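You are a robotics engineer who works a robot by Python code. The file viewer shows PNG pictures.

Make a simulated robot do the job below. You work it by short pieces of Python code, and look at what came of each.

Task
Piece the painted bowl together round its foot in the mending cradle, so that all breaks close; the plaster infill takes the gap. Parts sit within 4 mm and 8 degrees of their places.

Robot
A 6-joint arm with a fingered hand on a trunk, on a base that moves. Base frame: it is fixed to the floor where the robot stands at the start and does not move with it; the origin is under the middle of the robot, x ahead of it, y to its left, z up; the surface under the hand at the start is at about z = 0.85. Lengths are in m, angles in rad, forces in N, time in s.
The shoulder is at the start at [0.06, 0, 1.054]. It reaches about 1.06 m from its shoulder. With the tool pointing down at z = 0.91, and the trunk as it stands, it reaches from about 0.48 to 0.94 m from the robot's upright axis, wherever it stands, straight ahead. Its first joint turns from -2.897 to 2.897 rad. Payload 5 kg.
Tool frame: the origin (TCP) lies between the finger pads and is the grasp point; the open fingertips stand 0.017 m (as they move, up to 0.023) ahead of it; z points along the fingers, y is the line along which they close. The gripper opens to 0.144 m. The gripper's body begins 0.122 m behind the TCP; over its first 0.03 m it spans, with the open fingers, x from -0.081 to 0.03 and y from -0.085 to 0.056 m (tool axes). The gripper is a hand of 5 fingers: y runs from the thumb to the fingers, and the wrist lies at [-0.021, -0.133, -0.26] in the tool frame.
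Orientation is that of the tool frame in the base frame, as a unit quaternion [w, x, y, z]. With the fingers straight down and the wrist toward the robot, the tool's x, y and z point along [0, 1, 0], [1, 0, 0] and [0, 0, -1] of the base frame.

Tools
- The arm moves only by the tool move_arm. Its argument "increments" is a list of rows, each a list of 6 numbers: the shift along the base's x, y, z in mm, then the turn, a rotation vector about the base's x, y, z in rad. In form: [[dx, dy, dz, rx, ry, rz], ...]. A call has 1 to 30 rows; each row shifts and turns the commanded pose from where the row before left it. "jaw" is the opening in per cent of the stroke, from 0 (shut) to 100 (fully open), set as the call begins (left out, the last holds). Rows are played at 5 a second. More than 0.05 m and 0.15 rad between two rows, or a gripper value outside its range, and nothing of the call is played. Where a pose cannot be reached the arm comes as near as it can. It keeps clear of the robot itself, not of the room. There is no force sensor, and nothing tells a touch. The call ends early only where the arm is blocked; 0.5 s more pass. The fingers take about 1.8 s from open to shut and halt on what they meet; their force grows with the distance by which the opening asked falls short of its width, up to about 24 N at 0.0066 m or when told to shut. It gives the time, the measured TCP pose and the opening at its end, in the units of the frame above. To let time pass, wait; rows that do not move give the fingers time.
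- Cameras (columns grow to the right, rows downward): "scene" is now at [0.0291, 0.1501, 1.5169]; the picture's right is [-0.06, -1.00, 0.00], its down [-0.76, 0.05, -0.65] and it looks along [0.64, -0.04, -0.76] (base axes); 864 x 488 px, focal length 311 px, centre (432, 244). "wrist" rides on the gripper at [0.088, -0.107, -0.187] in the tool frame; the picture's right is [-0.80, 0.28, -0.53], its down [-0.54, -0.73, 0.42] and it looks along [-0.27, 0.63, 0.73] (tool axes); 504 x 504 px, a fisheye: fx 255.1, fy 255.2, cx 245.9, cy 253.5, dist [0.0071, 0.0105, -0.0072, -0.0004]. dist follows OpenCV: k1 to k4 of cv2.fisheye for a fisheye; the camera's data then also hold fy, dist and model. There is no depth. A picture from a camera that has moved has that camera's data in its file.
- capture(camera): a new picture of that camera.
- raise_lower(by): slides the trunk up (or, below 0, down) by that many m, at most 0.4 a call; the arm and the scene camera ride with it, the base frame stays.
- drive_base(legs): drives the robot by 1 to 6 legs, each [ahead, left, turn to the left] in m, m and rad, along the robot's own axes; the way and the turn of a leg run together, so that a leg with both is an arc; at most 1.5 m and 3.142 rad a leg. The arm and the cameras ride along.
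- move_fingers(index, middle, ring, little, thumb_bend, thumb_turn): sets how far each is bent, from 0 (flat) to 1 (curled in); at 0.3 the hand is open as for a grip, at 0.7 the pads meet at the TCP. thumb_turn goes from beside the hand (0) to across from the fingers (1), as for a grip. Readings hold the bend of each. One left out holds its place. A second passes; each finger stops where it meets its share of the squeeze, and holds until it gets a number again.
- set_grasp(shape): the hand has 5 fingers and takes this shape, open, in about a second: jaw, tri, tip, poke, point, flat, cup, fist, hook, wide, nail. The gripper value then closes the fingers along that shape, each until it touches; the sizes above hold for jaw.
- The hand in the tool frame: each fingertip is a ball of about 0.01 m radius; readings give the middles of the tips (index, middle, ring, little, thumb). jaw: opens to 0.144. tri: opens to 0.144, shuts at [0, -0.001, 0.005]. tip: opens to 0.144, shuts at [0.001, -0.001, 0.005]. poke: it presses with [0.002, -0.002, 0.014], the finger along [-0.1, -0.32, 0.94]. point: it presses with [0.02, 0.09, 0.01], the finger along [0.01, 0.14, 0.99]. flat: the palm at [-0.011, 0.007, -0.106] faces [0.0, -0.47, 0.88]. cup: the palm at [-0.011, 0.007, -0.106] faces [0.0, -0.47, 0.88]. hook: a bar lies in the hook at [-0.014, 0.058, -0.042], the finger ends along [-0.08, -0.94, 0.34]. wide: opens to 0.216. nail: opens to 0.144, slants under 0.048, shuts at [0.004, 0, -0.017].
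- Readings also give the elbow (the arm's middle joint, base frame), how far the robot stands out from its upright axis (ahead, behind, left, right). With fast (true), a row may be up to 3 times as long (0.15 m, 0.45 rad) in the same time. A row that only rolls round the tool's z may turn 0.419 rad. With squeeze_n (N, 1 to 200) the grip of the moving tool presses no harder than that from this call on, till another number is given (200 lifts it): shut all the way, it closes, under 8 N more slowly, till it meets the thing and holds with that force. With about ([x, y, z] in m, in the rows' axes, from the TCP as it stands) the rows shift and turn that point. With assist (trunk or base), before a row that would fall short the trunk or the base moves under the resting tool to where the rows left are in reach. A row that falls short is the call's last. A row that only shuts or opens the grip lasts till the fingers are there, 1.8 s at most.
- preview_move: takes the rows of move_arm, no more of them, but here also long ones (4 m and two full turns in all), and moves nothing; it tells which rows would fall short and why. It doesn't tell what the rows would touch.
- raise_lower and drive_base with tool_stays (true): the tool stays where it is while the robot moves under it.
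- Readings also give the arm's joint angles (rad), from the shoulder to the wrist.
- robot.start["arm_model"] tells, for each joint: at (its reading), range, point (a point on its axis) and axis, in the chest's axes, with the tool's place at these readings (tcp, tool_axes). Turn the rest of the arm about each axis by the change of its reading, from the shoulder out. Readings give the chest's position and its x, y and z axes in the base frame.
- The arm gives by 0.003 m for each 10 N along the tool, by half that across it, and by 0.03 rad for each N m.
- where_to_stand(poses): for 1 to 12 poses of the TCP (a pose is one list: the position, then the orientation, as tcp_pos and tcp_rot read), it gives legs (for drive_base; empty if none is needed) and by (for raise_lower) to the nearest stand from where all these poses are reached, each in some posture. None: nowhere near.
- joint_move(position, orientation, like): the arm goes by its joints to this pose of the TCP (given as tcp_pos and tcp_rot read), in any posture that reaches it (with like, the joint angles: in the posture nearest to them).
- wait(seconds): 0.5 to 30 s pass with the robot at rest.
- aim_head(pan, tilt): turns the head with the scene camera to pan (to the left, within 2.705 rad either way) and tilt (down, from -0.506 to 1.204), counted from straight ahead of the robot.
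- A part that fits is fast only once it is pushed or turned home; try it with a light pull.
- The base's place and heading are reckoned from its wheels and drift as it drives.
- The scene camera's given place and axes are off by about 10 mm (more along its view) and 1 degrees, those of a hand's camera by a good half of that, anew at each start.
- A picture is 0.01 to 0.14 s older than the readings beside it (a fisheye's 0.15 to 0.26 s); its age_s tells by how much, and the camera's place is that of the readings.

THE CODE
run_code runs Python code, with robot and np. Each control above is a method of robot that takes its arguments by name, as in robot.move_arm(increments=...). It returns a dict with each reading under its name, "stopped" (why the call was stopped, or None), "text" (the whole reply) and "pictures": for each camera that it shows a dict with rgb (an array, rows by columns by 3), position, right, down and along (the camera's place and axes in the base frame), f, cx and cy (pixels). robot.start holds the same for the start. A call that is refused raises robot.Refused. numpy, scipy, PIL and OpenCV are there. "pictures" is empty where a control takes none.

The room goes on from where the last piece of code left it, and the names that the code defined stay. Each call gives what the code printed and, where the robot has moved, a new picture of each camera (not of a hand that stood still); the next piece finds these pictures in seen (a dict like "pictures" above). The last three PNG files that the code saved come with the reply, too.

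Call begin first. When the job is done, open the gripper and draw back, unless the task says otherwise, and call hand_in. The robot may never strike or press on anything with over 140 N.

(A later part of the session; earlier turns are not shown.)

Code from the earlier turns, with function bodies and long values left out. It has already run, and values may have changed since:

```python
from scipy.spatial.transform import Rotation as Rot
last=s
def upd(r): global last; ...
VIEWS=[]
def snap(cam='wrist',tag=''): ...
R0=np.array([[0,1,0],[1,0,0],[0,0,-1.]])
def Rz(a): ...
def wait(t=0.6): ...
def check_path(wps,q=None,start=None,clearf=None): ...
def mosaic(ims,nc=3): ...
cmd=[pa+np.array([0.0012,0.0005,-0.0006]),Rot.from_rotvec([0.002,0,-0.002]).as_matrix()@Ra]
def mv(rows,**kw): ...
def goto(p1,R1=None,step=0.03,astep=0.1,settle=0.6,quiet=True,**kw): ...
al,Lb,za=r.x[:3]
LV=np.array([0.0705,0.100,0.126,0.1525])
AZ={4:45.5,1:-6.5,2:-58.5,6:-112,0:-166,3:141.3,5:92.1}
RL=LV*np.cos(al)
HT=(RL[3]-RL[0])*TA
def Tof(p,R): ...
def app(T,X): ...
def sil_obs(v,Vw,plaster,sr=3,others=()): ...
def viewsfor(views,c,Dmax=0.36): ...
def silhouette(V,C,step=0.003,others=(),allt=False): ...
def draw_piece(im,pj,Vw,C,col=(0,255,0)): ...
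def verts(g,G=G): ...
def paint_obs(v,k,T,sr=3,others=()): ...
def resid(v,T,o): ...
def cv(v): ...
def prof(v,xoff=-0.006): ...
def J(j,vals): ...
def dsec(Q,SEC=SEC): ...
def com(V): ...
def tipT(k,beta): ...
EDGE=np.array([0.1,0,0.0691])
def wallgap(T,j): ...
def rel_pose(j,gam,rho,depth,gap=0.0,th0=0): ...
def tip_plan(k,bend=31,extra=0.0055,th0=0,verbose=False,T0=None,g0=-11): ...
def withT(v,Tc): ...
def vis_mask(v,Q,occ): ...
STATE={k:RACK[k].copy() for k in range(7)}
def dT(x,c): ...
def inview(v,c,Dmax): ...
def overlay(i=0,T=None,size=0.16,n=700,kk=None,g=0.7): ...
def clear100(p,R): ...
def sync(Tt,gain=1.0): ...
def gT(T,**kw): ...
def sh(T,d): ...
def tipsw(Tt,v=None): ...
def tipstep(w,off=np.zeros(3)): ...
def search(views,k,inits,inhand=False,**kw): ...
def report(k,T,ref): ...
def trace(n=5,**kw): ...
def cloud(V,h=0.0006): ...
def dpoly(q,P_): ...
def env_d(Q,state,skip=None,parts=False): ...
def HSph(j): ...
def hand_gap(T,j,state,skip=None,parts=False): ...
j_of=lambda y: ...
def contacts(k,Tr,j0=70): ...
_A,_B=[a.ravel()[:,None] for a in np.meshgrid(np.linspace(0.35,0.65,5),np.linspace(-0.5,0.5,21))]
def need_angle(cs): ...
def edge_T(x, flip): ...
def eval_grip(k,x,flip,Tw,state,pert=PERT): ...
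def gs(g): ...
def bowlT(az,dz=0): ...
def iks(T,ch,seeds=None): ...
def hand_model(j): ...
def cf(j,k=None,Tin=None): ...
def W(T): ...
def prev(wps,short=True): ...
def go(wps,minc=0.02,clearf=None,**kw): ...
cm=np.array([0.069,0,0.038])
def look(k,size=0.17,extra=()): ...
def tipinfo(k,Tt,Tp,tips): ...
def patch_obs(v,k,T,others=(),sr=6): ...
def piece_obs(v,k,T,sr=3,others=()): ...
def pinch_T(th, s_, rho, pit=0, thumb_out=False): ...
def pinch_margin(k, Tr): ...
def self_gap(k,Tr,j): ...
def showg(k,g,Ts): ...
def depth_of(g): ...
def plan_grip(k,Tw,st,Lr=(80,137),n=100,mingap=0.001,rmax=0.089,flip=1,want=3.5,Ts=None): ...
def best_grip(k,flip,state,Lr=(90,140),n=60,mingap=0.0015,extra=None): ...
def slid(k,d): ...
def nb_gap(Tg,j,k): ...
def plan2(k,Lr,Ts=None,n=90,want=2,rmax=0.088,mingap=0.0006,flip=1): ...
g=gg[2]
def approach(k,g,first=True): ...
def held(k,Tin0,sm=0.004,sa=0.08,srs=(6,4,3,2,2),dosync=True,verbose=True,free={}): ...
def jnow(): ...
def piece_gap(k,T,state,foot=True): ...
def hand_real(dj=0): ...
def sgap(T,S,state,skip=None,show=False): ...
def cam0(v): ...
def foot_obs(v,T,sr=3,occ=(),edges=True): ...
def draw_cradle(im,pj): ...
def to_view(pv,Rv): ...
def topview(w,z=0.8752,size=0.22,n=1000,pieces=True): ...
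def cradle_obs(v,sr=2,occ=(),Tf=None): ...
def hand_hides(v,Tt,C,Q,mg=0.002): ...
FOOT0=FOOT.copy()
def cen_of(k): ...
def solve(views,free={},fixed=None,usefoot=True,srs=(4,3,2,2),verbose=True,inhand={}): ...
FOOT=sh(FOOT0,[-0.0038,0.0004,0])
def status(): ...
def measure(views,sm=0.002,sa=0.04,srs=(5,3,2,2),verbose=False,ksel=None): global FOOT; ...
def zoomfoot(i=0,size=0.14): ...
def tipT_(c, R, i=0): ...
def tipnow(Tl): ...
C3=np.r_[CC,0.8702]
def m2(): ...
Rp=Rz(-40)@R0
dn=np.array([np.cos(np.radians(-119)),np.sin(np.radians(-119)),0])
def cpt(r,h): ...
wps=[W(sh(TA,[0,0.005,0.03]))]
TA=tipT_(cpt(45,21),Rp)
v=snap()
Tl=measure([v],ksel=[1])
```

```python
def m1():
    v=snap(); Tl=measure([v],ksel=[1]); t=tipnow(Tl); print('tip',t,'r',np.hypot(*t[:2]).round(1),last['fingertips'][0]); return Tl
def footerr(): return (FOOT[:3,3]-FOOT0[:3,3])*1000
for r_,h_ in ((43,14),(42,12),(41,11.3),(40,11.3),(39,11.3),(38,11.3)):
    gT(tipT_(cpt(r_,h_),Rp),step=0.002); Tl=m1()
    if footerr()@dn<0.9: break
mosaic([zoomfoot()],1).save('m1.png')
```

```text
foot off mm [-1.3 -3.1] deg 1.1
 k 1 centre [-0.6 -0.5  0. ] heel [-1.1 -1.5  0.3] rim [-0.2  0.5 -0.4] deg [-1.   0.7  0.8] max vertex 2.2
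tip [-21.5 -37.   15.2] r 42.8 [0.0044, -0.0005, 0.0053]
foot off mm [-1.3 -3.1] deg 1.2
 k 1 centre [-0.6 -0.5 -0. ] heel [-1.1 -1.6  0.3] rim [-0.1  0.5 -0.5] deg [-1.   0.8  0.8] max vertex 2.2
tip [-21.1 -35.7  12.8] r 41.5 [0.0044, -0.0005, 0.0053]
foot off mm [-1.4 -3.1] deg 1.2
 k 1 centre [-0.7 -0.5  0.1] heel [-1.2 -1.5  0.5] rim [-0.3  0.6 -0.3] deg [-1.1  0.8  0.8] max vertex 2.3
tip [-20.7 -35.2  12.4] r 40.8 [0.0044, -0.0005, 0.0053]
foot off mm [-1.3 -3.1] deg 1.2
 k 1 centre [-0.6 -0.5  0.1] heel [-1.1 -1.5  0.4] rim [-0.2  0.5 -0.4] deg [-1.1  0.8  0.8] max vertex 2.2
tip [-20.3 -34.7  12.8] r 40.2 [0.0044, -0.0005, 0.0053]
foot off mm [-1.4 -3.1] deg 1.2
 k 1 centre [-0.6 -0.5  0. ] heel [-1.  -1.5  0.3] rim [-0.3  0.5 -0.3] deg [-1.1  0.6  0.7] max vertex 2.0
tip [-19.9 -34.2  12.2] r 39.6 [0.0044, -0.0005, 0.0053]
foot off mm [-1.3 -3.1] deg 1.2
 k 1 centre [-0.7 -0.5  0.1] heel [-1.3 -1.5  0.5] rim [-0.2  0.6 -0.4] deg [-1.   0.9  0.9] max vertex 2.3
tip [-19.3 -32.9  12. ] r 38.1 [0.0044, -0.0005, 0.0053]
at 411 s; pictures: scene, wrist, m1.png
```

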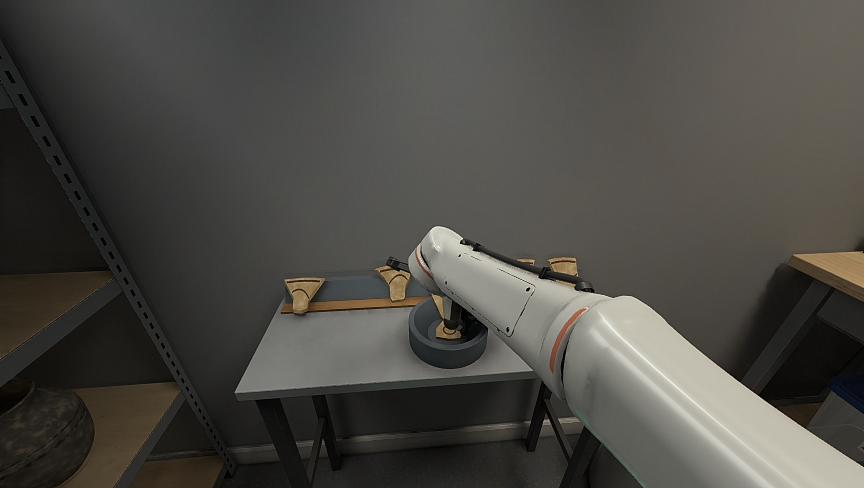

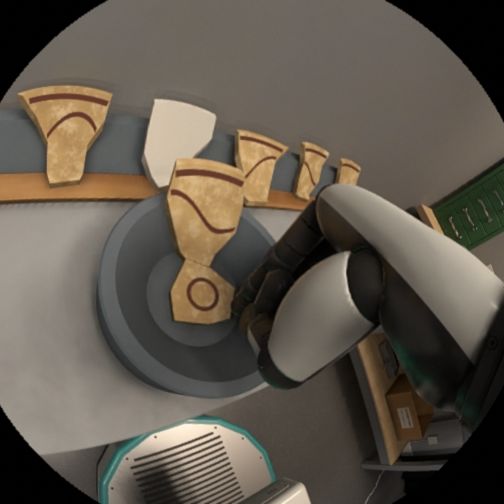

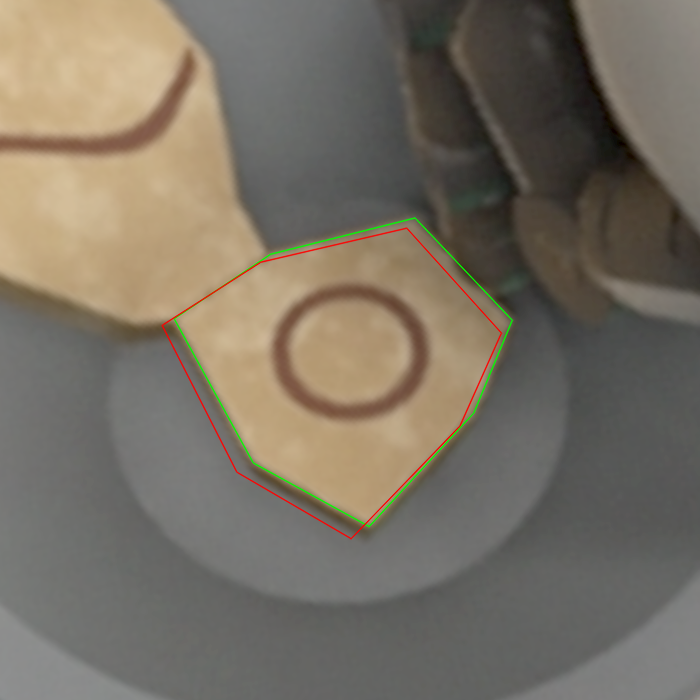

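```python
gT(tipT_(cpt(40,9.8),Rp),step=0.002); Tl=m1()
for r_ in (38.5,37.5,36.5,35.7,35):
    gT(tipT_(cpt(r_,9.8),Rp),step=0.002); Tl=m1()
    if footerr()@dn<1.2: break
mosaic([zoomfoot()],1).save('m1.png')
```

```text
foot off mm [-1.3 -3.1] deg 1.3
 k 1 centre [-0.6 -0.5  0.1] heel [-1.1 -1.5  0.5] rim [-0.2  0.5 -0.3] deg [-1.   0.8  0.9] max vertex 2.2
tip [-20.2 -33.7  10.6] r 39.3 [0.0044, -0.0005, 0.0053]
foot off mm [-1.  -2.1] deg 1.2
 k 1 centre [-0.7 -0.5  0.1] heel [-1.2 -1.5  0.4] rim [-0.2  0.5 -0.4] deg [-1.   0.8  0.8] max vertex 2.2
tip [-20.4 -33.3  11.3] r 39.1 [0.0032, -0.0003, 0.0042]
foot off mm [-0.   0.2] deg 0.6
 k 1 centre [-0.7 -0.4  0.1] heel [-1.1 -1.5  0.4] rim [-0.3  0.6 -0.2] deg [-1.1  0.7  0.8] max vertex 2.2
tip [-19.2 -30.9  11.6] r 36.4 [0.0036, 0.0, 0.0039]
at 415 s; pictures: scene, wrist, m1.png
```

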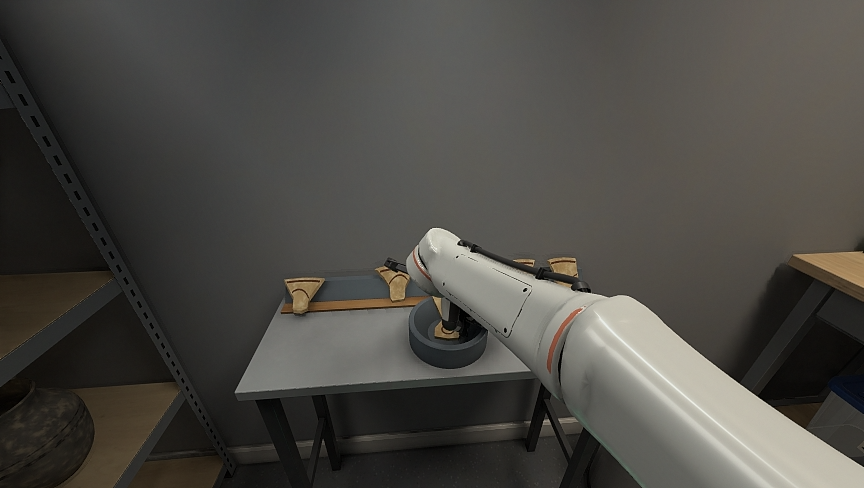

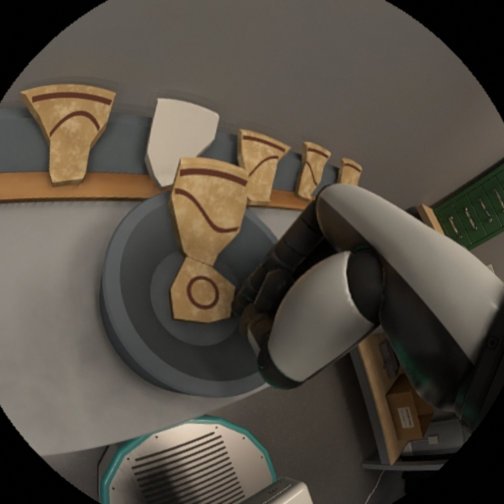

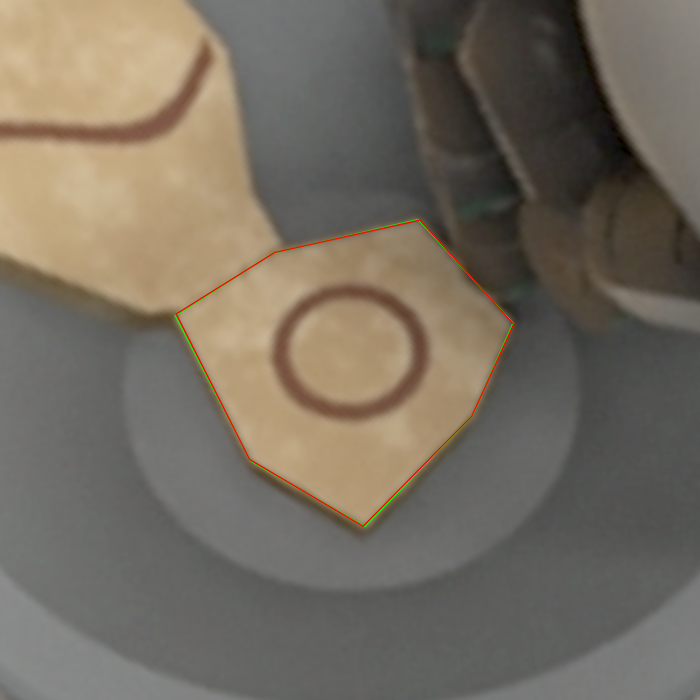

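```python
goto(cmd[0]+dn*0.002+[0,0,0.003],step=0.002,settle=0); goto(cmd[0]+[0,0,0.04],step=0.02,settle=0); goto(cmd[0]+[0.0,0.01,0.07],step=0.03)
v=snap(); Tl=measure([v],ksel=[1])
print(RL,LV,HT)
```

```text
foot off mm [-0.2  1.1] deg -0.3
 k 1 centre [-1.  -0.4  0.2] heel [-1.8 -1.4  0.7] rim [-0.4  0.5 -0.4] deg [-1.   1.2  0.8] max vertex 2.7
[0.0434 0.0615 0.0775 0.0938] [0.0705 0.1    0.126  0.1525] 0.06463496806164544
at 418 s; pictures: scene, wrist
```

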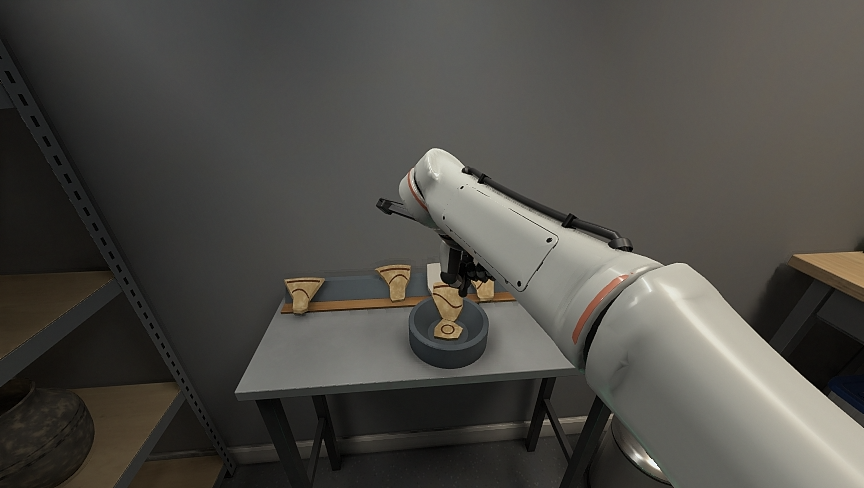

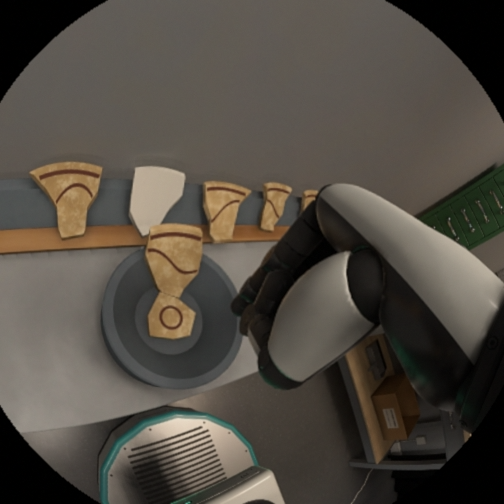

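```python
import time; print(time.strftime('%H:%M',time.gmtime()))
try: print('old',gs(g))
except Exception as e: print(e)
t0=time.time()
GR={}
for k,Lr,fl in [(4,(80,100),1),(4,(105,140),1),(5,(95,135),1)]:
    GR[k,Lr[0],fl]=plan2(k,Lr,n=60,flip=fl); print(round(time.time()-t0))
for k in range(7): print(k,app(STATE[k],cm).round(4))
```

```text
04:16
old flip 1 x [118.1   6.9  -3.2   4.1  -1.    2.8] ang 6/13 gap 0.4 jc 51 dy -0.1
Traceback (most recent call last):
  File "code58", line 21, in best_grip
    pop=sorted([g for g in pop if g],key=cost)[:5]
        ~~~~~~^^^^^^^^^^^^^^^^^^^^^^^^^^^^^^^^
  File "code58", line 18, in cost
    if 'c' not in g: g['c']=g['ang']+15*max(0,(mingap-g['gap'])*1000)+0.12*abs(g['x'][0]-113)+0.5*abs(g['dy'])+0.1*abs(g['x'][2])+(extra(g) if extra else 0)
                                                                                                                                   ~~~~~^^^
  File "code59", line 6, in ex
    c=6000*max(0,max(np.hypot(*c[0][:2]) for c in g['cs'])-rmax)+5*max(0,want-depth_of(g).min())+0.2*max(0,5-g['x'][3])+10*max(0,3-1000*nb_gap(STATE[k]@g['Tr'],g['jo'],k))
                                                                              ~~~~~~~~^^^
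  File "code58", line 6, in depth_of
    r=np.hypot(*p[:2]); top=np.r_[p[:2],0.005+np.clip((r-RL[0])*TA,0,HT)]; out.append(1000*(c[2]-app(np.linalg.inv(g['Tr']),top)[2]))
                            ~~~~~^^^^^^^^^^^^^^^^^^^^^^^^^^^^^^^^^^^^^^^^
ValueError: all the input arrays must have same number of dimensions, but the array at index 0 has 1 dimension(s) and the array at index 1 has 2 dimension(s)
at 418 s; pictures: none, as the robot has not moved
```

```python
TA=np.tan(al)
import types,dis
def gl(co):
    s={i.argval for i in dis.get_instructions(co) if i.opname=='LOAD_GLOBAL'}
    for c_ in co.co_consts:
        if isinstance(c_,types.CodeType): s|=gl(c_)
    return s
used=set()
for n_,f_ in list(globals().items()):
    if isinstance(f_,types.FunctionType) and f_.__code__.co_filename.startswith('code'): used|=gl(f_.__code__)
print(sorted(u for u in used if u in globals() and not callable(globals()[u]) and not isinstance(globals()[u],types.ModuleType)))
print([u for u in ['m1','m2','cpt','footerr','tipnow','zoomfoot','tipT_','gl'] if u in used])
t0=time.time()
for k,Lr,fl in [(4,(80,100),1),(4,(105,140),1),(5,(95,135),1)]:
    GR[k,Lr[0],fl]=plan2(k,Lr,n=60,flip=fl); print(round(time.time()-t0))
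for k in range(7): print(k,app(STATE[k],cm).round(4))
```

```text
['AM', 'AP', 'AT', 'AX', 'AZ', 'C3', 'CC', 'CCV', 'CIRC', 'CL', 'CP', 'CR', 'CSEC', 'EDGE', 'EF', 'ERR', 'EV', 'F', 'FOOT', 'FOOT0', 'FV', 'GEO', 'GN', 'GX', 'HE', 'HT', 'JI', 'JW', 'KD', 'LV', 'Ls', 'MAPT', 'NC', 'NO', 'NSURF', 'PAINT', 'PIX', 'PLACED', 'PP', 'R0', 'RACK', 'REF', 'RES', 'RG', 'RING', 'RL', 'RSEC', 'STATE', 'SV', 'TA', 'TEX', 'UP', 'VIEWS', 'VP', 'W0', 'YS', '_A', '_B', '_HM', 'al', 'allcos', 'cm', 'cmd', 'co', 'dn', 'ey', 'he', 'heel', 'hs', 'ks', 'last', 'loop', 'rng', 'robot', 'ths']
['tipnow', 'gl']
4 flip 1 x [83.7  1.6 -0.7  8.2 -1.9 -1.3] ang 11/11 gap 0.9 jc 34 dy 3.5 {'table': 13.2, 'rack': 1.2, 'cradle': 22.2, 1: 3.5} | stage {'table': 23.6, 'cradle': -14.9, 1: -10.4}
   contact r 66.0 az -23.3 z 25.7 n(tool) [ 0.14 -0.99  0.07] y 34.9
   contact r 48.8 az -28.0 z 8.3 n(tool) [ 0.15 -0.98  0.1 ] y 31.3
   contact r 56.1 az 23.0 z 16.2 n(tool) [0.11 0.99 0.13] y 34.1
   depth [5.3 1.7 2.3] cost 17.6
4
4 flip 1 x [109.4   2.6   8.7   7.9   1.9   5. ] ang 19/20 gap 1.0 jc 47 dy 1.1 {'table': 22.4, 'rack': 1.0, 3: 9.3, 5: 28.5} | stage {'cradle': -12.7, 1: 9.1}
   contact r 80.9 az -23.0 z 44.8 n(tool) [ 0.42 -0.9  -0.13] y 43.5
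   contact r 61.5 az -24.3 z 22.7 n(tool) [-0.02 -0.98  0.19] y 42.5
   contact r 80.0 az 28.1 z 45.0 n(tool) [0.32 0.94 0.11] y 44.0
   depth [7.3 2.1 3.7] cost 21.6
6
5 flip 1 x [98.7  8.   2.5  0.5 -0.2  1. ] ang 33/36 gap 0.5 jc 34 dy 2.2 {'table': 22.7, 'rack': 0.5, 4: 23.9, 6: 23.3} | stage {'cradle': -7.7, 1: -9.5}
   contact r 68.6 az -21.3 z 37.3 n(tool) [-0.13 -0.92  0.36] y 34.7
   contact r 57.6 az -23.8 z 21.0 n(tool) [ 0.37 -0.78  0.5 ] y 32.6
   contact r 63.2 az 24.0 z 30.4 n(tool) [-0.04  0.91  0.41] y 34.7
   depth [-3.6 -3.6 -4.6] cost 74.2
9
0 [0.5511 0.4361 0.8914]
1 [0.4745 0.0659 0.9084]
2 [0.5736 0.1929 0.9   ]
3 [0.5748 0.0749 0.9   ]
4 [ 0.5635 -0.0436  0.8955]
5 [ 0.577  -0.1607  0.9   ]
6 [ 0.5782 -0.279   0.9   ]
at 418 s; pictures: none, as the robot has not moved
```

```python
def angles(cs,lim=(14,14,30)):
    (p1,n1,_),(p2,n2,_),(p3,n3,_)=cs; u=lambda a:a/np.linalg.norm(a,axis=-1,keepdims=True)
    f1=_A*u(p3-p1)+_B*u(p2-p1); f2=(1-_A)*u(p3-p2)-_B*u(p2-p1); f3=-f1-f2
    A=np.degrees(np.arccos(np.clip(np.stack([u(f1)@n1,u(f2)@n2,u(f3)@n3],-1),-1,1))).reshape(-1,3); i=(A/np.array(lim)).max(1).argmin(); return A[i]
def thumb_idx():
    n0=len(hand_model(50)['S']); return [2,18,19]+list(range(n0+14,n0+18))+[len(HSph(50))-1]
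def need_tilt(k,g,st):
    S=HSph(g['jo'])[thumb_idx()]
    for b in range(0,30):
        if sgap(bowlT(AZ[k])@tipT(k,b*SG)@g['Tr'],S,st,k)>0: return b
    return 30
SG=1 if app(tipT(1,5),EDGE)[0]<EDGE[0] else -1; print('SG',SG)
def plan3(k,flip,st,Lr=(100,138),n=80,rmax=0.090,want=2,wt=1.0):
    def ex(g):
        g['A']=angles(g['cs']); g['tilt']=need_tilt(k,g,st); S=HSph(g['jo']); d=env_d(app(st[k]@g['Tr'],S[:,:3]),st,k,True); nb=min((v_-S[:,3]).min() for m,v_ in d.items() if m!='rack')
        return 6000*max(0,max(np.hypot(*c[0][:2]) for c in g['cs'])-rmax)+4*np.maximum(0,np.array([want-1,want-1,want])-depth_of(g)).max()+10*max(0,3-1000*nb)+wt*g['tilt']-0.5*g['ang']+10*(g['A']/[14,14,30]).max()-0.12*abs(g['x'][0]-113)
    g=best_grip(k,flip,st,n=n,Lr=Lr,extra=ex,mingap=0.0006)
    print(k,gs(g),'A',g['A'].round(0),'tilt',g['tilt'],'depth',depth_of(g).round(1),'r',[round(np.hypot(*c[0][:2])*1000) for c in g['cs']],hand_gap(st[k]@g['Tr'],g['jo'],st,k,True),'cost %.1f'%g['c']); return g
st=dict(STATE); t0=time.time()
for k,fl in [(4,1),(2,0),(5,1),(6,0),(0,0),(3,1)]:
    GR[k,fl]=plan3(k,fl,st,Lr=(100,145),rmax=0.09 if k!=3 else 0.096)
    GR[k,1-fl]=plan3(k,1-fl,st,Lr=(100,145),rmax=0.09 if k!=3 else 0.096)
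    st[k]=bowlT(AZ[k])
print(time.time()-t0)
```

```text
SG 1
4 flip 1 x [111.    2.7  12.    4.2   3.2   5.3] ang 21/21 gap 0.9 jc 47 dy -0.8 A [10. 12. 25.] tilt 0 depth [6.1 3.2 2.1] r [81, 62, 82] {'table': 20.9, 'rack': 0.9, 'cradle': 27.1, 3: 9.7, 5: 28.7} cost 20.6
4 flip 0 x [100.    0.3  -5.7   1.9   4.4   0.9] ang 12/15 gap 0.9 jc 47 dy -11.2 A [ 6.  5. 14.] tilt 30 depth [1.8 5.9 5.3] r [56, 78, 71] {'table': 20.7, 'rack': 0.9, 'cradle': 22.3, 1: 12.5, 3: 13.8, 5: 26.2} cost 48.2
2 flip 0 x [111.4   6.4 -23.1  -3.5   3.7  -8.1] ang 35/36 gap 1.1 jc 47 dy 1.0 A [29. 35. 32.] tilt 0 depth [-3.7 -3.4  1.3] r [54, 74, 88] {'table': 22.1, 'rack': 1.5, 1: 26.9, 3: 13.0, 4: 16.5} cost 64.6
2 flip 1 x [140.8   1.8   2.7  13.5  -1.8   9.2] ang 11/22 gap 1.9 jc 66 dy 1.6 A [ 5. 11. 10.] tilt 0 depth [2.1 2.2 8.9] r [100, 84, 100] {'rack': 1.9, 3: 13.5, 4: 15.8} cost 79.5
5 flip 1 x [124.4   4.9   7.    1.8  -4.7   3.5] ang 41/45 gap 0.7 jc 41 dy -0.6 A [20. 20. 42.] tilt 0 depth [-2.2 -3.1  2.7] r [86, 67, 90] {'rack': 1.2, 6: 18.3} cost 54.3
5 flip 0 x [124.3   3.3  -9.2   9.6   3.5   0.2] ang 35/37 gap 0.6 jc 43 dy -3.8 A [16. 13. 37.] tilt 18 depth [-2.7  4.6  3.5] r [67, 90, 89] {'rack': 1.1, 6: 8.7} cost 66.8
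6 flip 0 x [124.8   2.8 -12.3   6.1   4.6   1. ] ang 12/15 gap 0.7 jc 53 dy -2.6 A [ 5.  6. 14.] tilt 0 depth [0.4 5.4 5.8] r [67, 89, 90] {'rack': 0.7} cost 17.0
6 flip 1 x [115.6   8.   -2.    4.8   0.1  -0.6] ang 14/22 gap 0.7 jc 48 dy 1.0 A [ 6.  7. 14.] tilt 30 depth [-0.2 -0.9 -2.6] r [83, 68, 74] {'rack': 0.7} cost 65.0
0 flip 0 x [118.6   3.1  -6.4 -10.1  -0.2  -3. ] ang 43/43 gap 0.7 jc 64 dy -11.3 A [20. 22. 48.] tilt 0 depth [3.6 3.6 2.9] r [73, 89, 89] {'table': 24.2, 'rack': 0.7} cost 43.9
0 flip 1 x [100.   -1.   -0.3  -3.9  -0.7   1.2] ang 32/35 gap 3.3 jc 49 dy 15.1 A [17. 15. 34.] tilt 30 depth [6.3 4.3 5. ] r [80, 59, 72] {'table': 15.7, 'rack': 3.3} cost 66.9
3 flip 1 x [136.2   0.3 -25.7   2.   12.    5.1] ang 34/44 gap 2.9 jc 54 dy -8.0 A [22. 34. 34.] tilt 16 depth [ 5.2 12.9 -3.1] r [100, 97, 74] {'wall': 10.5, 'rack': 6.3, 'cradle': 12.3, 1: 4.1, 2: 2.9, 4: 4.8} cost 114.0
3 flip 0 x [130.3   4.7  -2.4   3.8   2.8  -2.5] ang 4/8 gap 0.5 jc 53 dy 1.8 A [4. 3. 4.] tilt 30 depth [0.4 0.6 4.2] r [75, 89, 89] {'rack': 0.8, 1: 23.4, 4: 18.0} cost 42.0
121.05668926239014
at 418 s; pictures: none, as the robot has not moved
```

```python
k=4; g=GR[4,1]
goto(cmd[0]+[0,0,0.02]); upd(robot.set_grasp(shape='tri')); mv([[0]*6]*3,jaw=float(g['jo']),squeeze_n=4); wait(0.8)
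print(np.array(last['fingertips']).round(4),jnow(),g['jo'])
Tg=STATE[k]@g['Tr']; back=-Tg[:3,2]
wps=[W(sh(Tg,back*0.10+[0,0,0.04])),W(sh(Tg,back*0.05))]
print(check_path(wps,start=cmd,clearf=cf(g['jo'])))
Ts=bowlT(AZ[4])@tipT(4,6)@g['Tr']
print(prev(wps+[W(Tg),W(sh(Tg,[-0.03,0,0.11])),W(sh(Ts,[-0.01,-0.01,0.11])),W(Ts)]))
go(wps,minc=0.008,clearf=cf(g['jo']))
v=snap(); Tl,Ps=solve([v],free={k:(STATE[k],0.002,0.03)}); report(k,Ps[k],STATE[k]); look(k)
```

```text
[[ 0.012   0.0486  0.0065]
 [-0.0127  0.0498  0.0055]
 [-0.0347 -0.01   -0.0794]
 [-0.0512 -0.0122 -0.0882]
 [-0.0001 -0.0505  0.0047]] 54.564220183486235 54.41015656190535
{'clear': 0.0384, 'ikerr': 0.0, 'jump': 0.1, 'm5': 1.37, 'q': array([-0.1641,  0.1168,  0.    ,  1.6685, -1.0942,  1.3698,  1.9896])}
every row is in reach
obs [(0, 1, 170, 0.8), (0, 2, 14, 2.0), (0, 3, 83, 0.8), (0, 5, 132, 0.7), (0, 6, 134, 0.6), (0, 7, 78, 0.2), (0, 4, 145, 0.4), (0, -1, 102, 0.6)]
cam corr [[-0.2, 1.1, -0.8, 1.5, -0.1, 1.4]]
piece 4 shift mm [ 1.5  0.2 -0.8] turn deg [-0.4 -2.4  0.1] sd [0.1 0.2 0.6 0.4 0.3 0.2]
k 4 heel shift [ 3.3 -0.  -1.3] turn deg [-0.3 -2.4  0. ] rim [ 0.602  -0.0448  0.9183] minz 0.8627
at 429 s; pictures: scene, wrist, m1.png
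```

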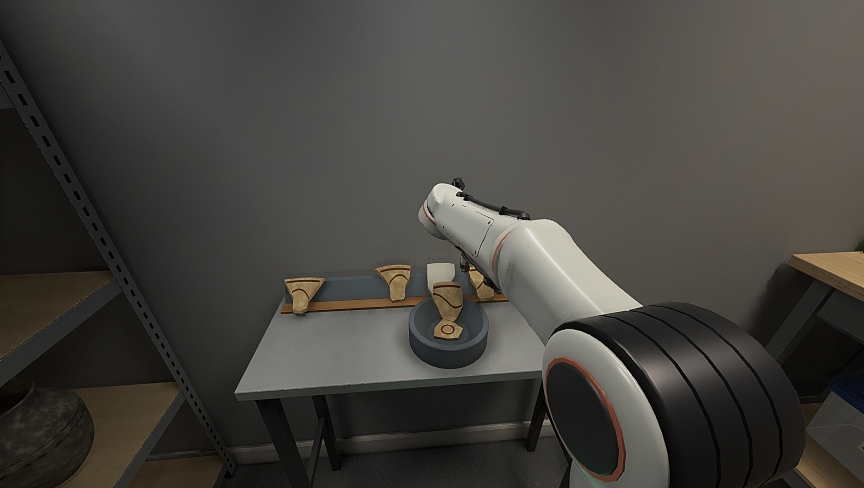

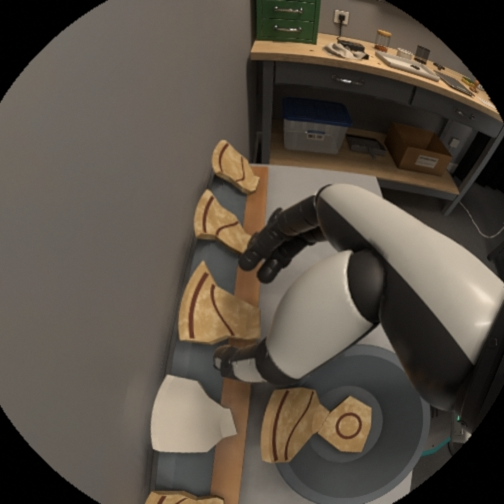

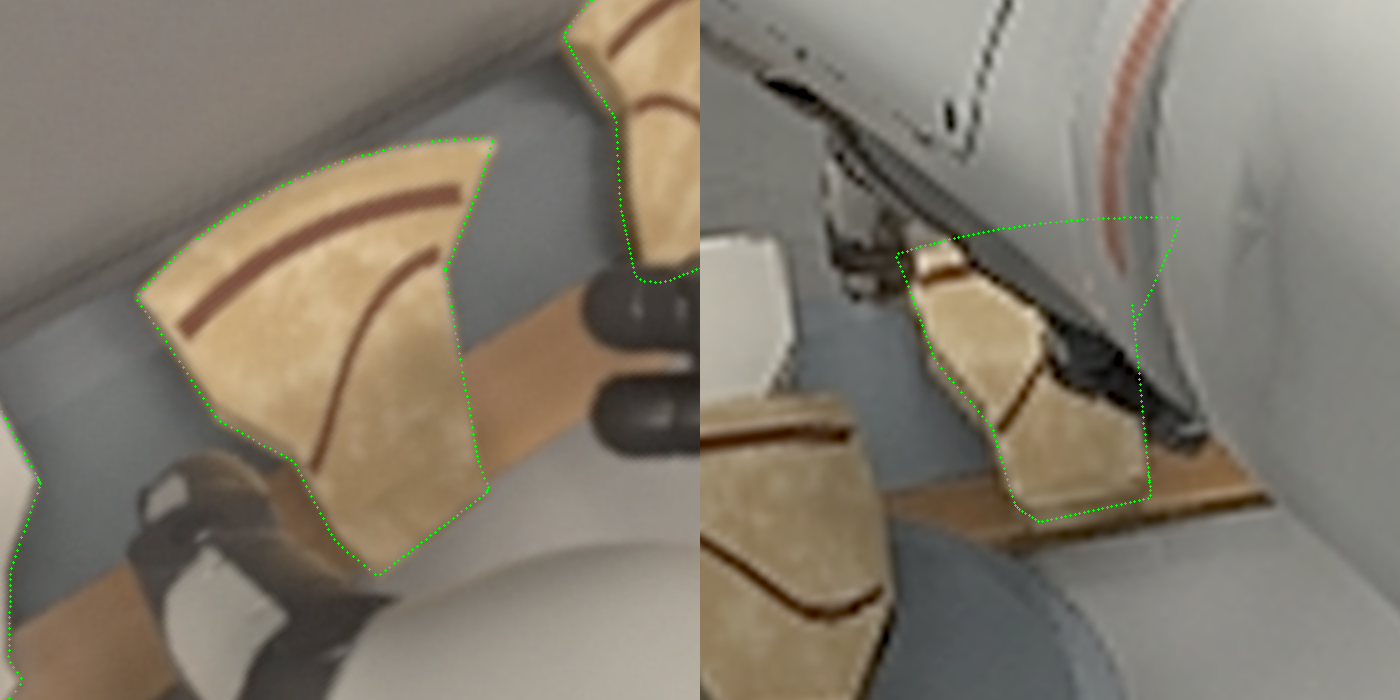

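```python
STATE[k]=Ps[k]; sync(Tl[0])
g=plan3(4,1,STATE,Lr=(108,118),n=70)
print(g['jo'],jnow())
assert abs(g['jo']-jnow())<3 and g['gap']>0.0003
Tg=approach(k,g)
v=snap(); Tl,Ps=solve([v],free={k:(STATE[k],0.001,0.01)},verbose=False); tipinfo(k,Tl[0],Ps[k],v['tips']); look(k,0.13)
```

```text
sync [-0.3  3.3  1.3] [-4. -3.  0.]
4 flip 1 x [112.3   4.6  11.4   8.8   2.8   5.1] ang 21/21 gap 0.8 jc 47 dy 0.7 A [ 7. 12. 26.] tilt 0 depth [6.2 0.  0.9] r [82, 61, 81] {'table': 22.9, 'rack': 0.8, 3: 9.6, 5: 28.4} cost 25.4
54.359649349880016 54.564220183486235
sync [-0.2 -0.7 -0.6] [1. 3. 0.]
sync [-1.2 -0.8  0.8] [2. 2. 0.]
sync [ 0.8 -1.1 -1. ] [ 1. -5.  0.]
off (tool axes) [-0.4 -0.4  0.6]
sync [ 0.1  0.5 -0.6] [ 1.  5. -0.]
idx dist 14.2 at r 81.9 az -23.5 z 46.0 n(tool) [ 0.37 -0.92 -0.14] h over inner -11.4
mid dist 15.6 at r 61.1 az -24.4 z 22.9 n(tool) [-0.06 -0.98  0.2 ] h over inner -7.4
th dist 16.7 at r 83.8 az 27.4 z 51.4 n(tool) [0.38 0.92 0.08] h over inner -7.6
at 434 s; pictures: scene, wrist, m1.png
```

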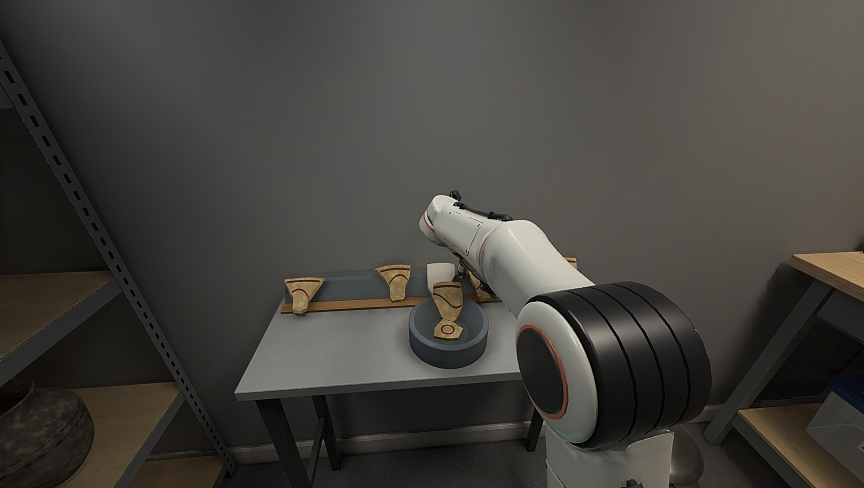

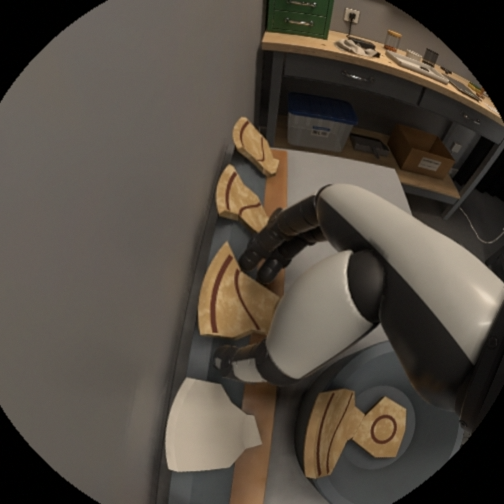

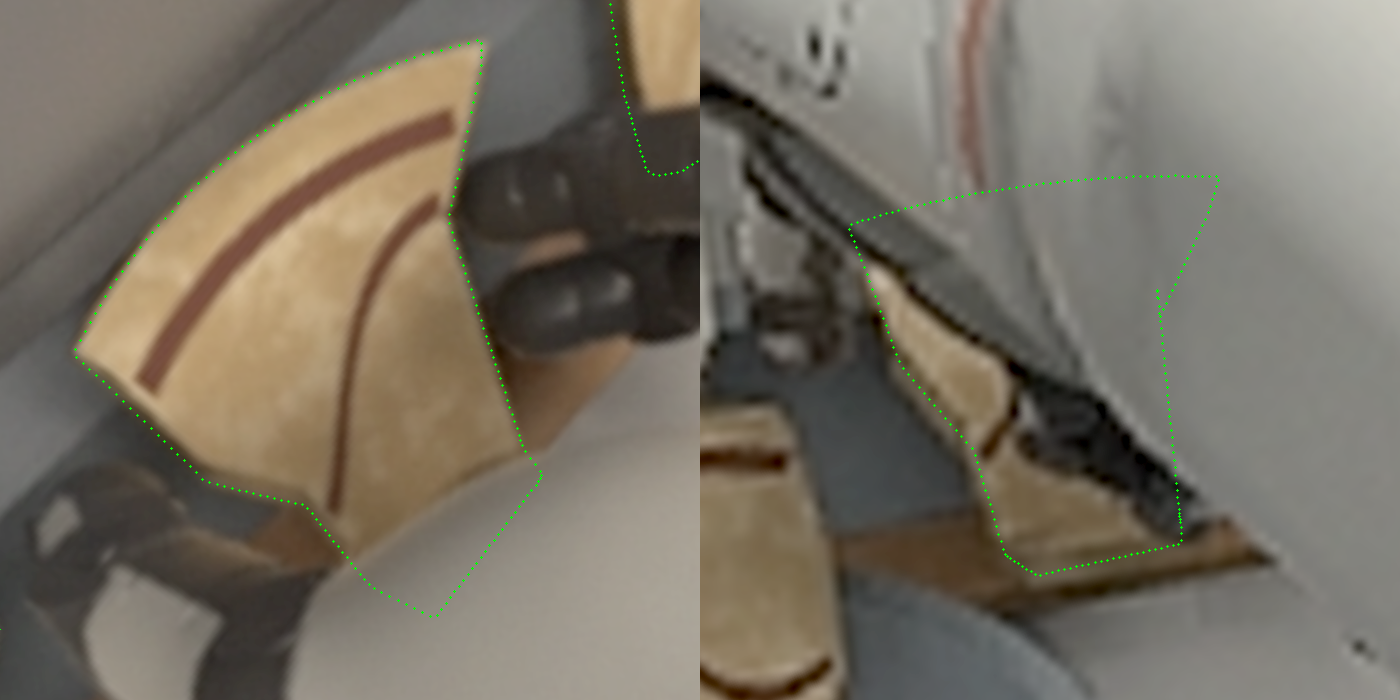

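```python
mv([[0]*6],jaw=0,squeeze_n=4); wait(0.8); print(last['gripper_width'],np.array(last['fingertips']).round(4)[[0,1,4]])
Tin=np.linalg.inv(g['Tr']); Tt,Tin=held(k,Tin,dosync=False); report(k,Tt@Tin,STATE[k]); look(k,0.13)
```

```text
0.064 [[ 0.0113  0.0413  0.0061]
 [-0.0125  0.0412  0.0063]
 [ 0.0003 -0.0452  0.004 ]]
obs [(0, 1, 151, 0.8), (0, 3, 99, 0.6), (0, 5, 117, 0.8), (0, 6, 95, 0.6), (0, 7, 77, 0.2), (0, 4, 139, 0.5), (0, -1, 61, 0.8)]
cam corr [[-0.8, 0.2, -0.8, 1.5, -0.2, 3.0]]
piece 4 shift mm [-0.4 -2.9 -0.7] turn deg [-0.2 -0.1 -2.3] sd [0.2 0.2 0.4 0.3 0.2 0.1]
idx dist 11.4 at r 80.4 az -22.8 z 44.2 n(tool) [ 0.35 -0.93 -0.07] h over inner -9.3
mid dist 9.7 at r 61.1 az -24.4 z 22.9 n(tool) [-0.09 -0.98  0.2 ] h over inner -5.4
th dist 7.6 at r 82.8 az 27.6 z 51.9 n(tool) [0.41 0.9  0.11] h over inner -3.7
k 4 heel shift [-0.4  1.5  0.3] turn deg [-1.7  0.2  1.6] rim [ 0.6019 -0.0398  0.9184] minz 0.863
at 436 s; pictures: scene, wrist, m1.png
```

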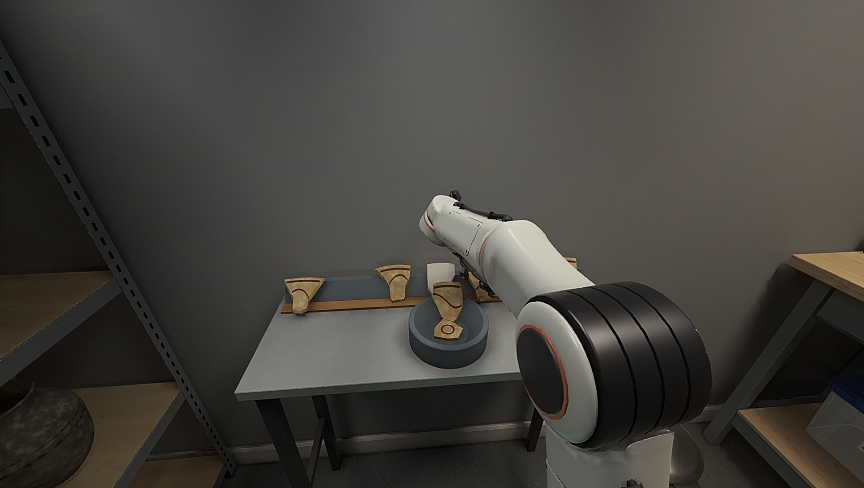

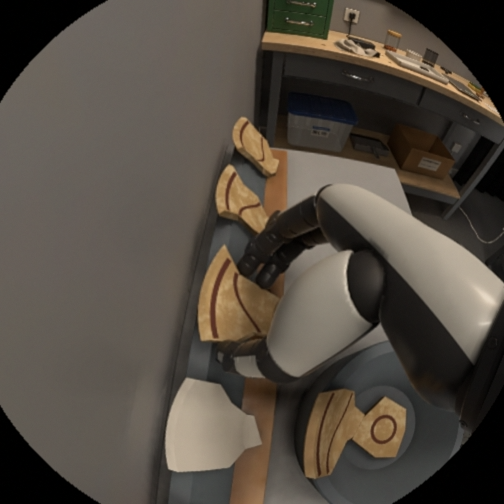

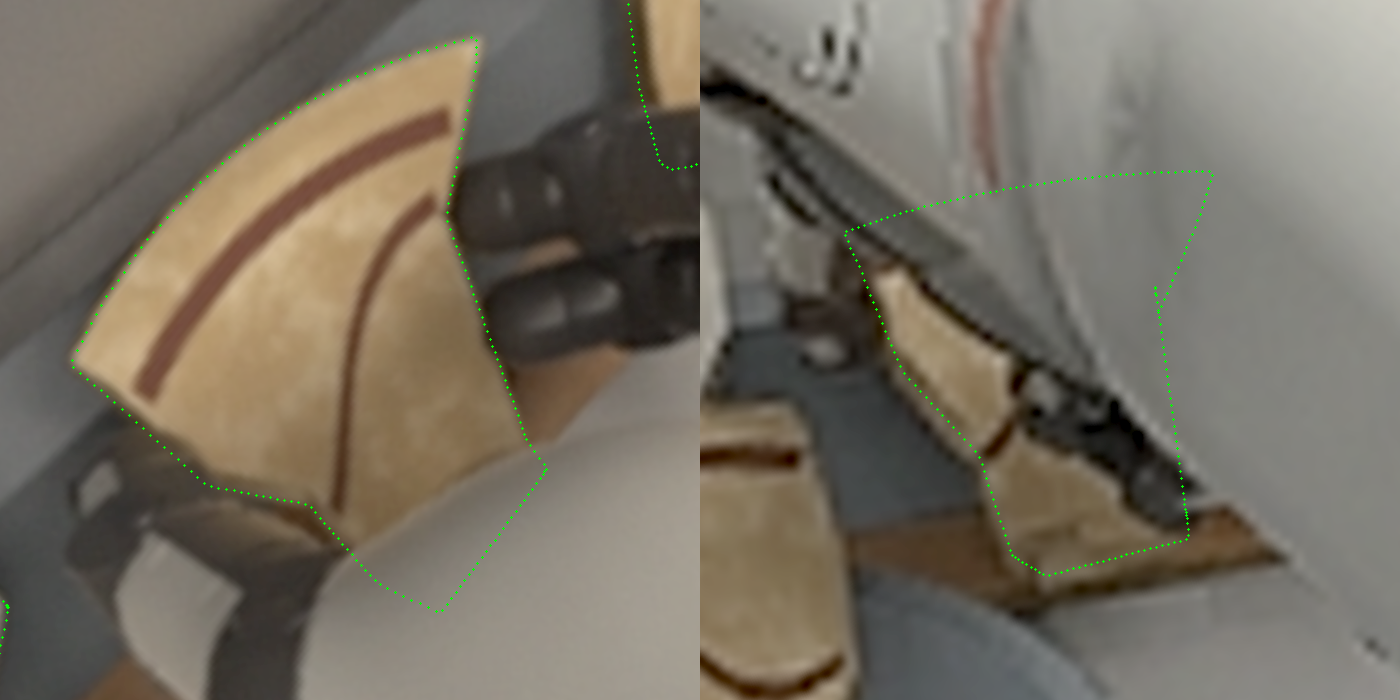

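```python
def inh(Tin,ref):
    D=np.linalg.inv(ref)@Tin; print('  in-hand change: centre',((app(D,cm)-cm)*1000).round(1),'deg',np.degrees(Rot.from_matrix(D[:3,:3]).as_rotvec()).round(1),np.array(last['fingertips']).round(4)[[0,1,4]].tolist())
Tin0=Tin.copy(); up=np.array([-0.45,0,0.89])
for d in (0.003,0.003,0.004):
    goto(cmd[0]+up*d,step=0.002); Tt,Tin=held(k,Tin,dosync=False,verbose=False); inh(Tin,Tin0); report(k,Tt@Tin,STATE[k])
tipinfo(k,Tt,Tt@Tin,last['fingertips']); look(k,0.13)
```

```text
in-hand change: centre [ 2.2 -1.  -2.8] deg [5.7 0.5 3.8] [[0.0118, 0.0398, 0.0061], [-0.0135, 0.0392, 0.0053], [-0.0006, -0.0416, 0.0042]]
k 4 heel shift [-1.6  2.8  0.8] turn deg [3.9 0.8 5.4] rim [ 0.6015 -0.0416  0.9184] minz 0.8632
  in-hand change: centre [ 3.6 -1.9 -4.5] deg [7.3 1.3 4.7] [[0.0113, 0.037, 0.0063], [-0.0123, 0.0383, 0.0058], [0.0007, -0.0409, 0.0054]]
k 4 heel shift [-3.3  1.9  0.7] turn deg [5.5 1.7 6.2] rim [ 0.6006 -0.0434  0.9177] minz 0.863
  in-hand change: centre [ 5.5 -9.8 -7.7] deg [5.4 0.9 5.8] [[0.0129, 0.0291, 0.005], [-0.0131, 0.0288, 0.0052], [0.0001, -0.032, 0.0042]]
k 4 heel shift [-2.  -8.2  0.7] turn deg [3.7 1.3 7.4] rim [ 0.601  -0.0504  0.9181] minz 0.8632
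idx dist 10.5 at r 75.5 az -15.2 z 46.2 n(tool) [0.15 0.11 0.98] h over inner 10.5
mid dist 13.9 at r 59.8 az -13.5 z 26.1 n(tool) [0.16 0.11 0.98] h over inner 13.9
th dist 7.3 at r 80.0 az 28.1 z 52.0 n(tool) [0.4  0.87 0.29] h over inner -1.2
at 440 s; pictures: scene, wrist, m1.png
```

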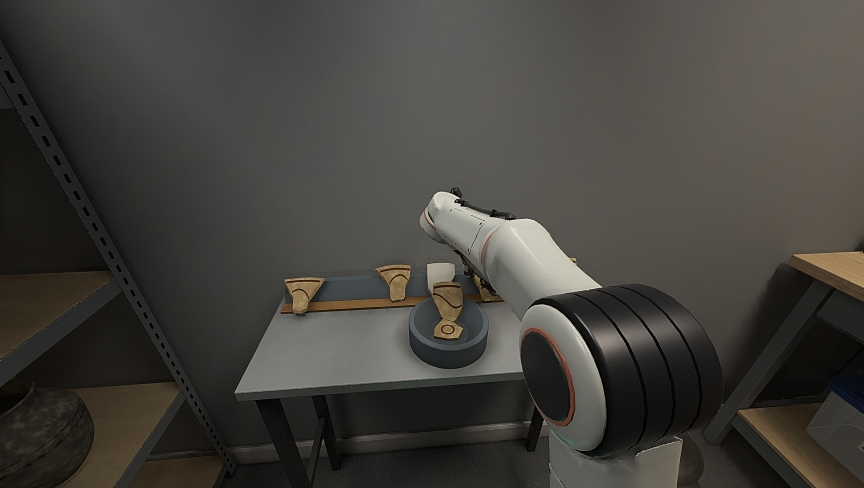

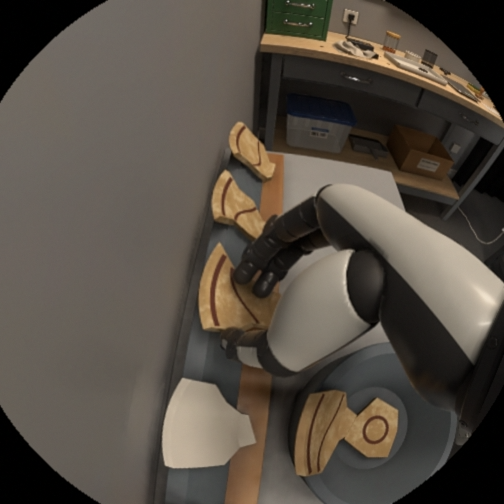

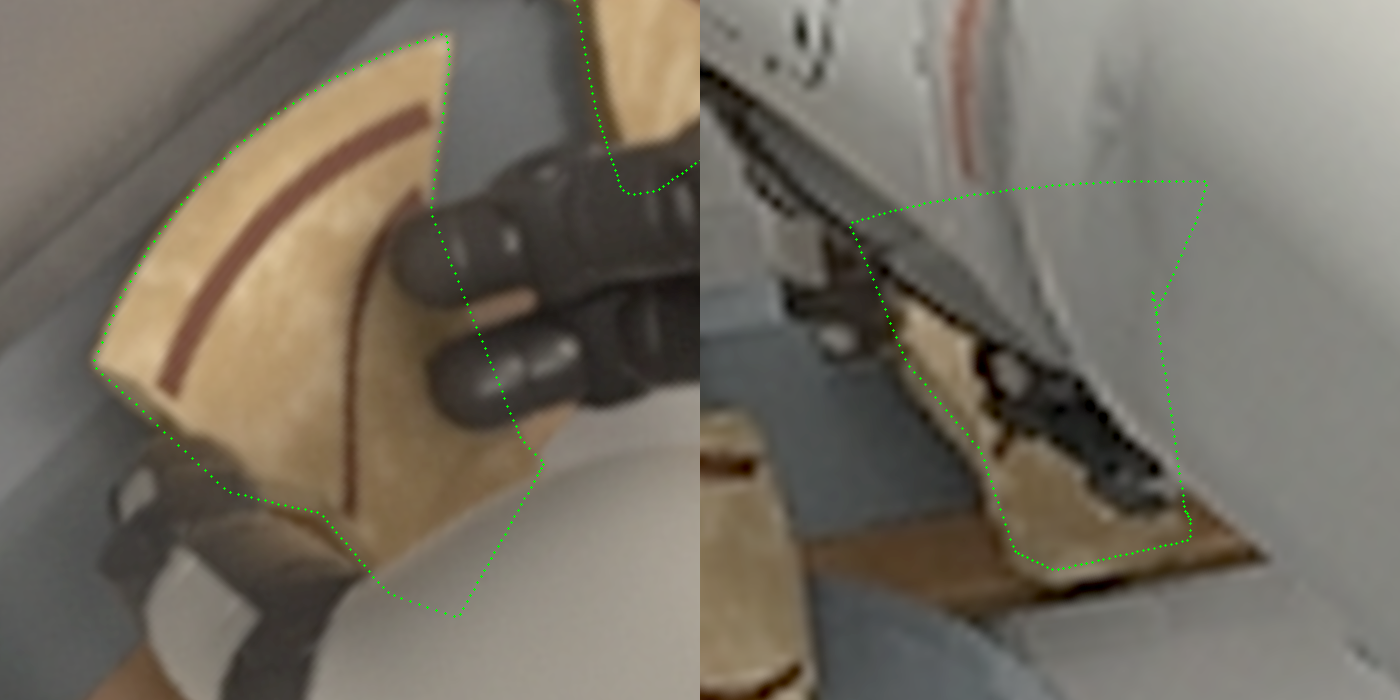

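```python
VS=VIEWS[-6:]
print([ (v_['cam']) for v_ in VS])
wait(0.5); print(np.array(last['fingertips']).round(4)[[0,1,4]])
v=snap(); Tl,Ps=solve([v],free={k:(Tt@Tin,0.004,0.06)},srs=(7,5,3,2,2)); report(k,Ps[k],STATE[k]); tipinfo(k,Tl[0],Ps[k],v['tips']); look(k,0.16)
```

```text
['wrist', 'scene', 'wrist', 'wrist', 'wrist', 'scene']
[[ 0.0117  0.0262  0.0048]
 [-0.0128  0.0255  0.0043]
 [ 0.0002 -0.0278  0.0032]]
obs [(0, 1, 163, 0.8), (0, 3, 99, 0.5), (0, 5, 117, 0.7), (0, 6, 99, 0.7), (0, 7, 77, 0.2), (0, 4, 122, 0.4), (0, -1, 76, 0.8)]
cam corr [[-0.4, 0.3, -0.7, 1.4, -0.6, 3.0]]
piece 4 shift mm [-0.4 -2.4 -0.9] turn deg [-1.1  0.4 -1.5] sd [0.1 0.3 0.6 0.3 0.2 0.1]
k 4 heel shift [ -2.3 -10.4  -0.2] turn deg [3.  1.6 5.7] rim [ 0.6008 -0.0533  0.9169] minz 0.8627
idx dist 11.2 at r 75.1 az -10.9 z 45.7 n(tool) [0.13 0.11 0.99] h over inner 11.2
mid dist 14.9 at r 60.5 az -7.9 z 27.0 n(tool) [0.14 0.09 0.99] h over inner 15.0
th dist 7.1 at r 79.5 az 28.1 z 51.2 n(tool) [0.33 0.67 0.66] h over inner 2.1
at 441 s; pictures: scene, wrist, m1.png
```

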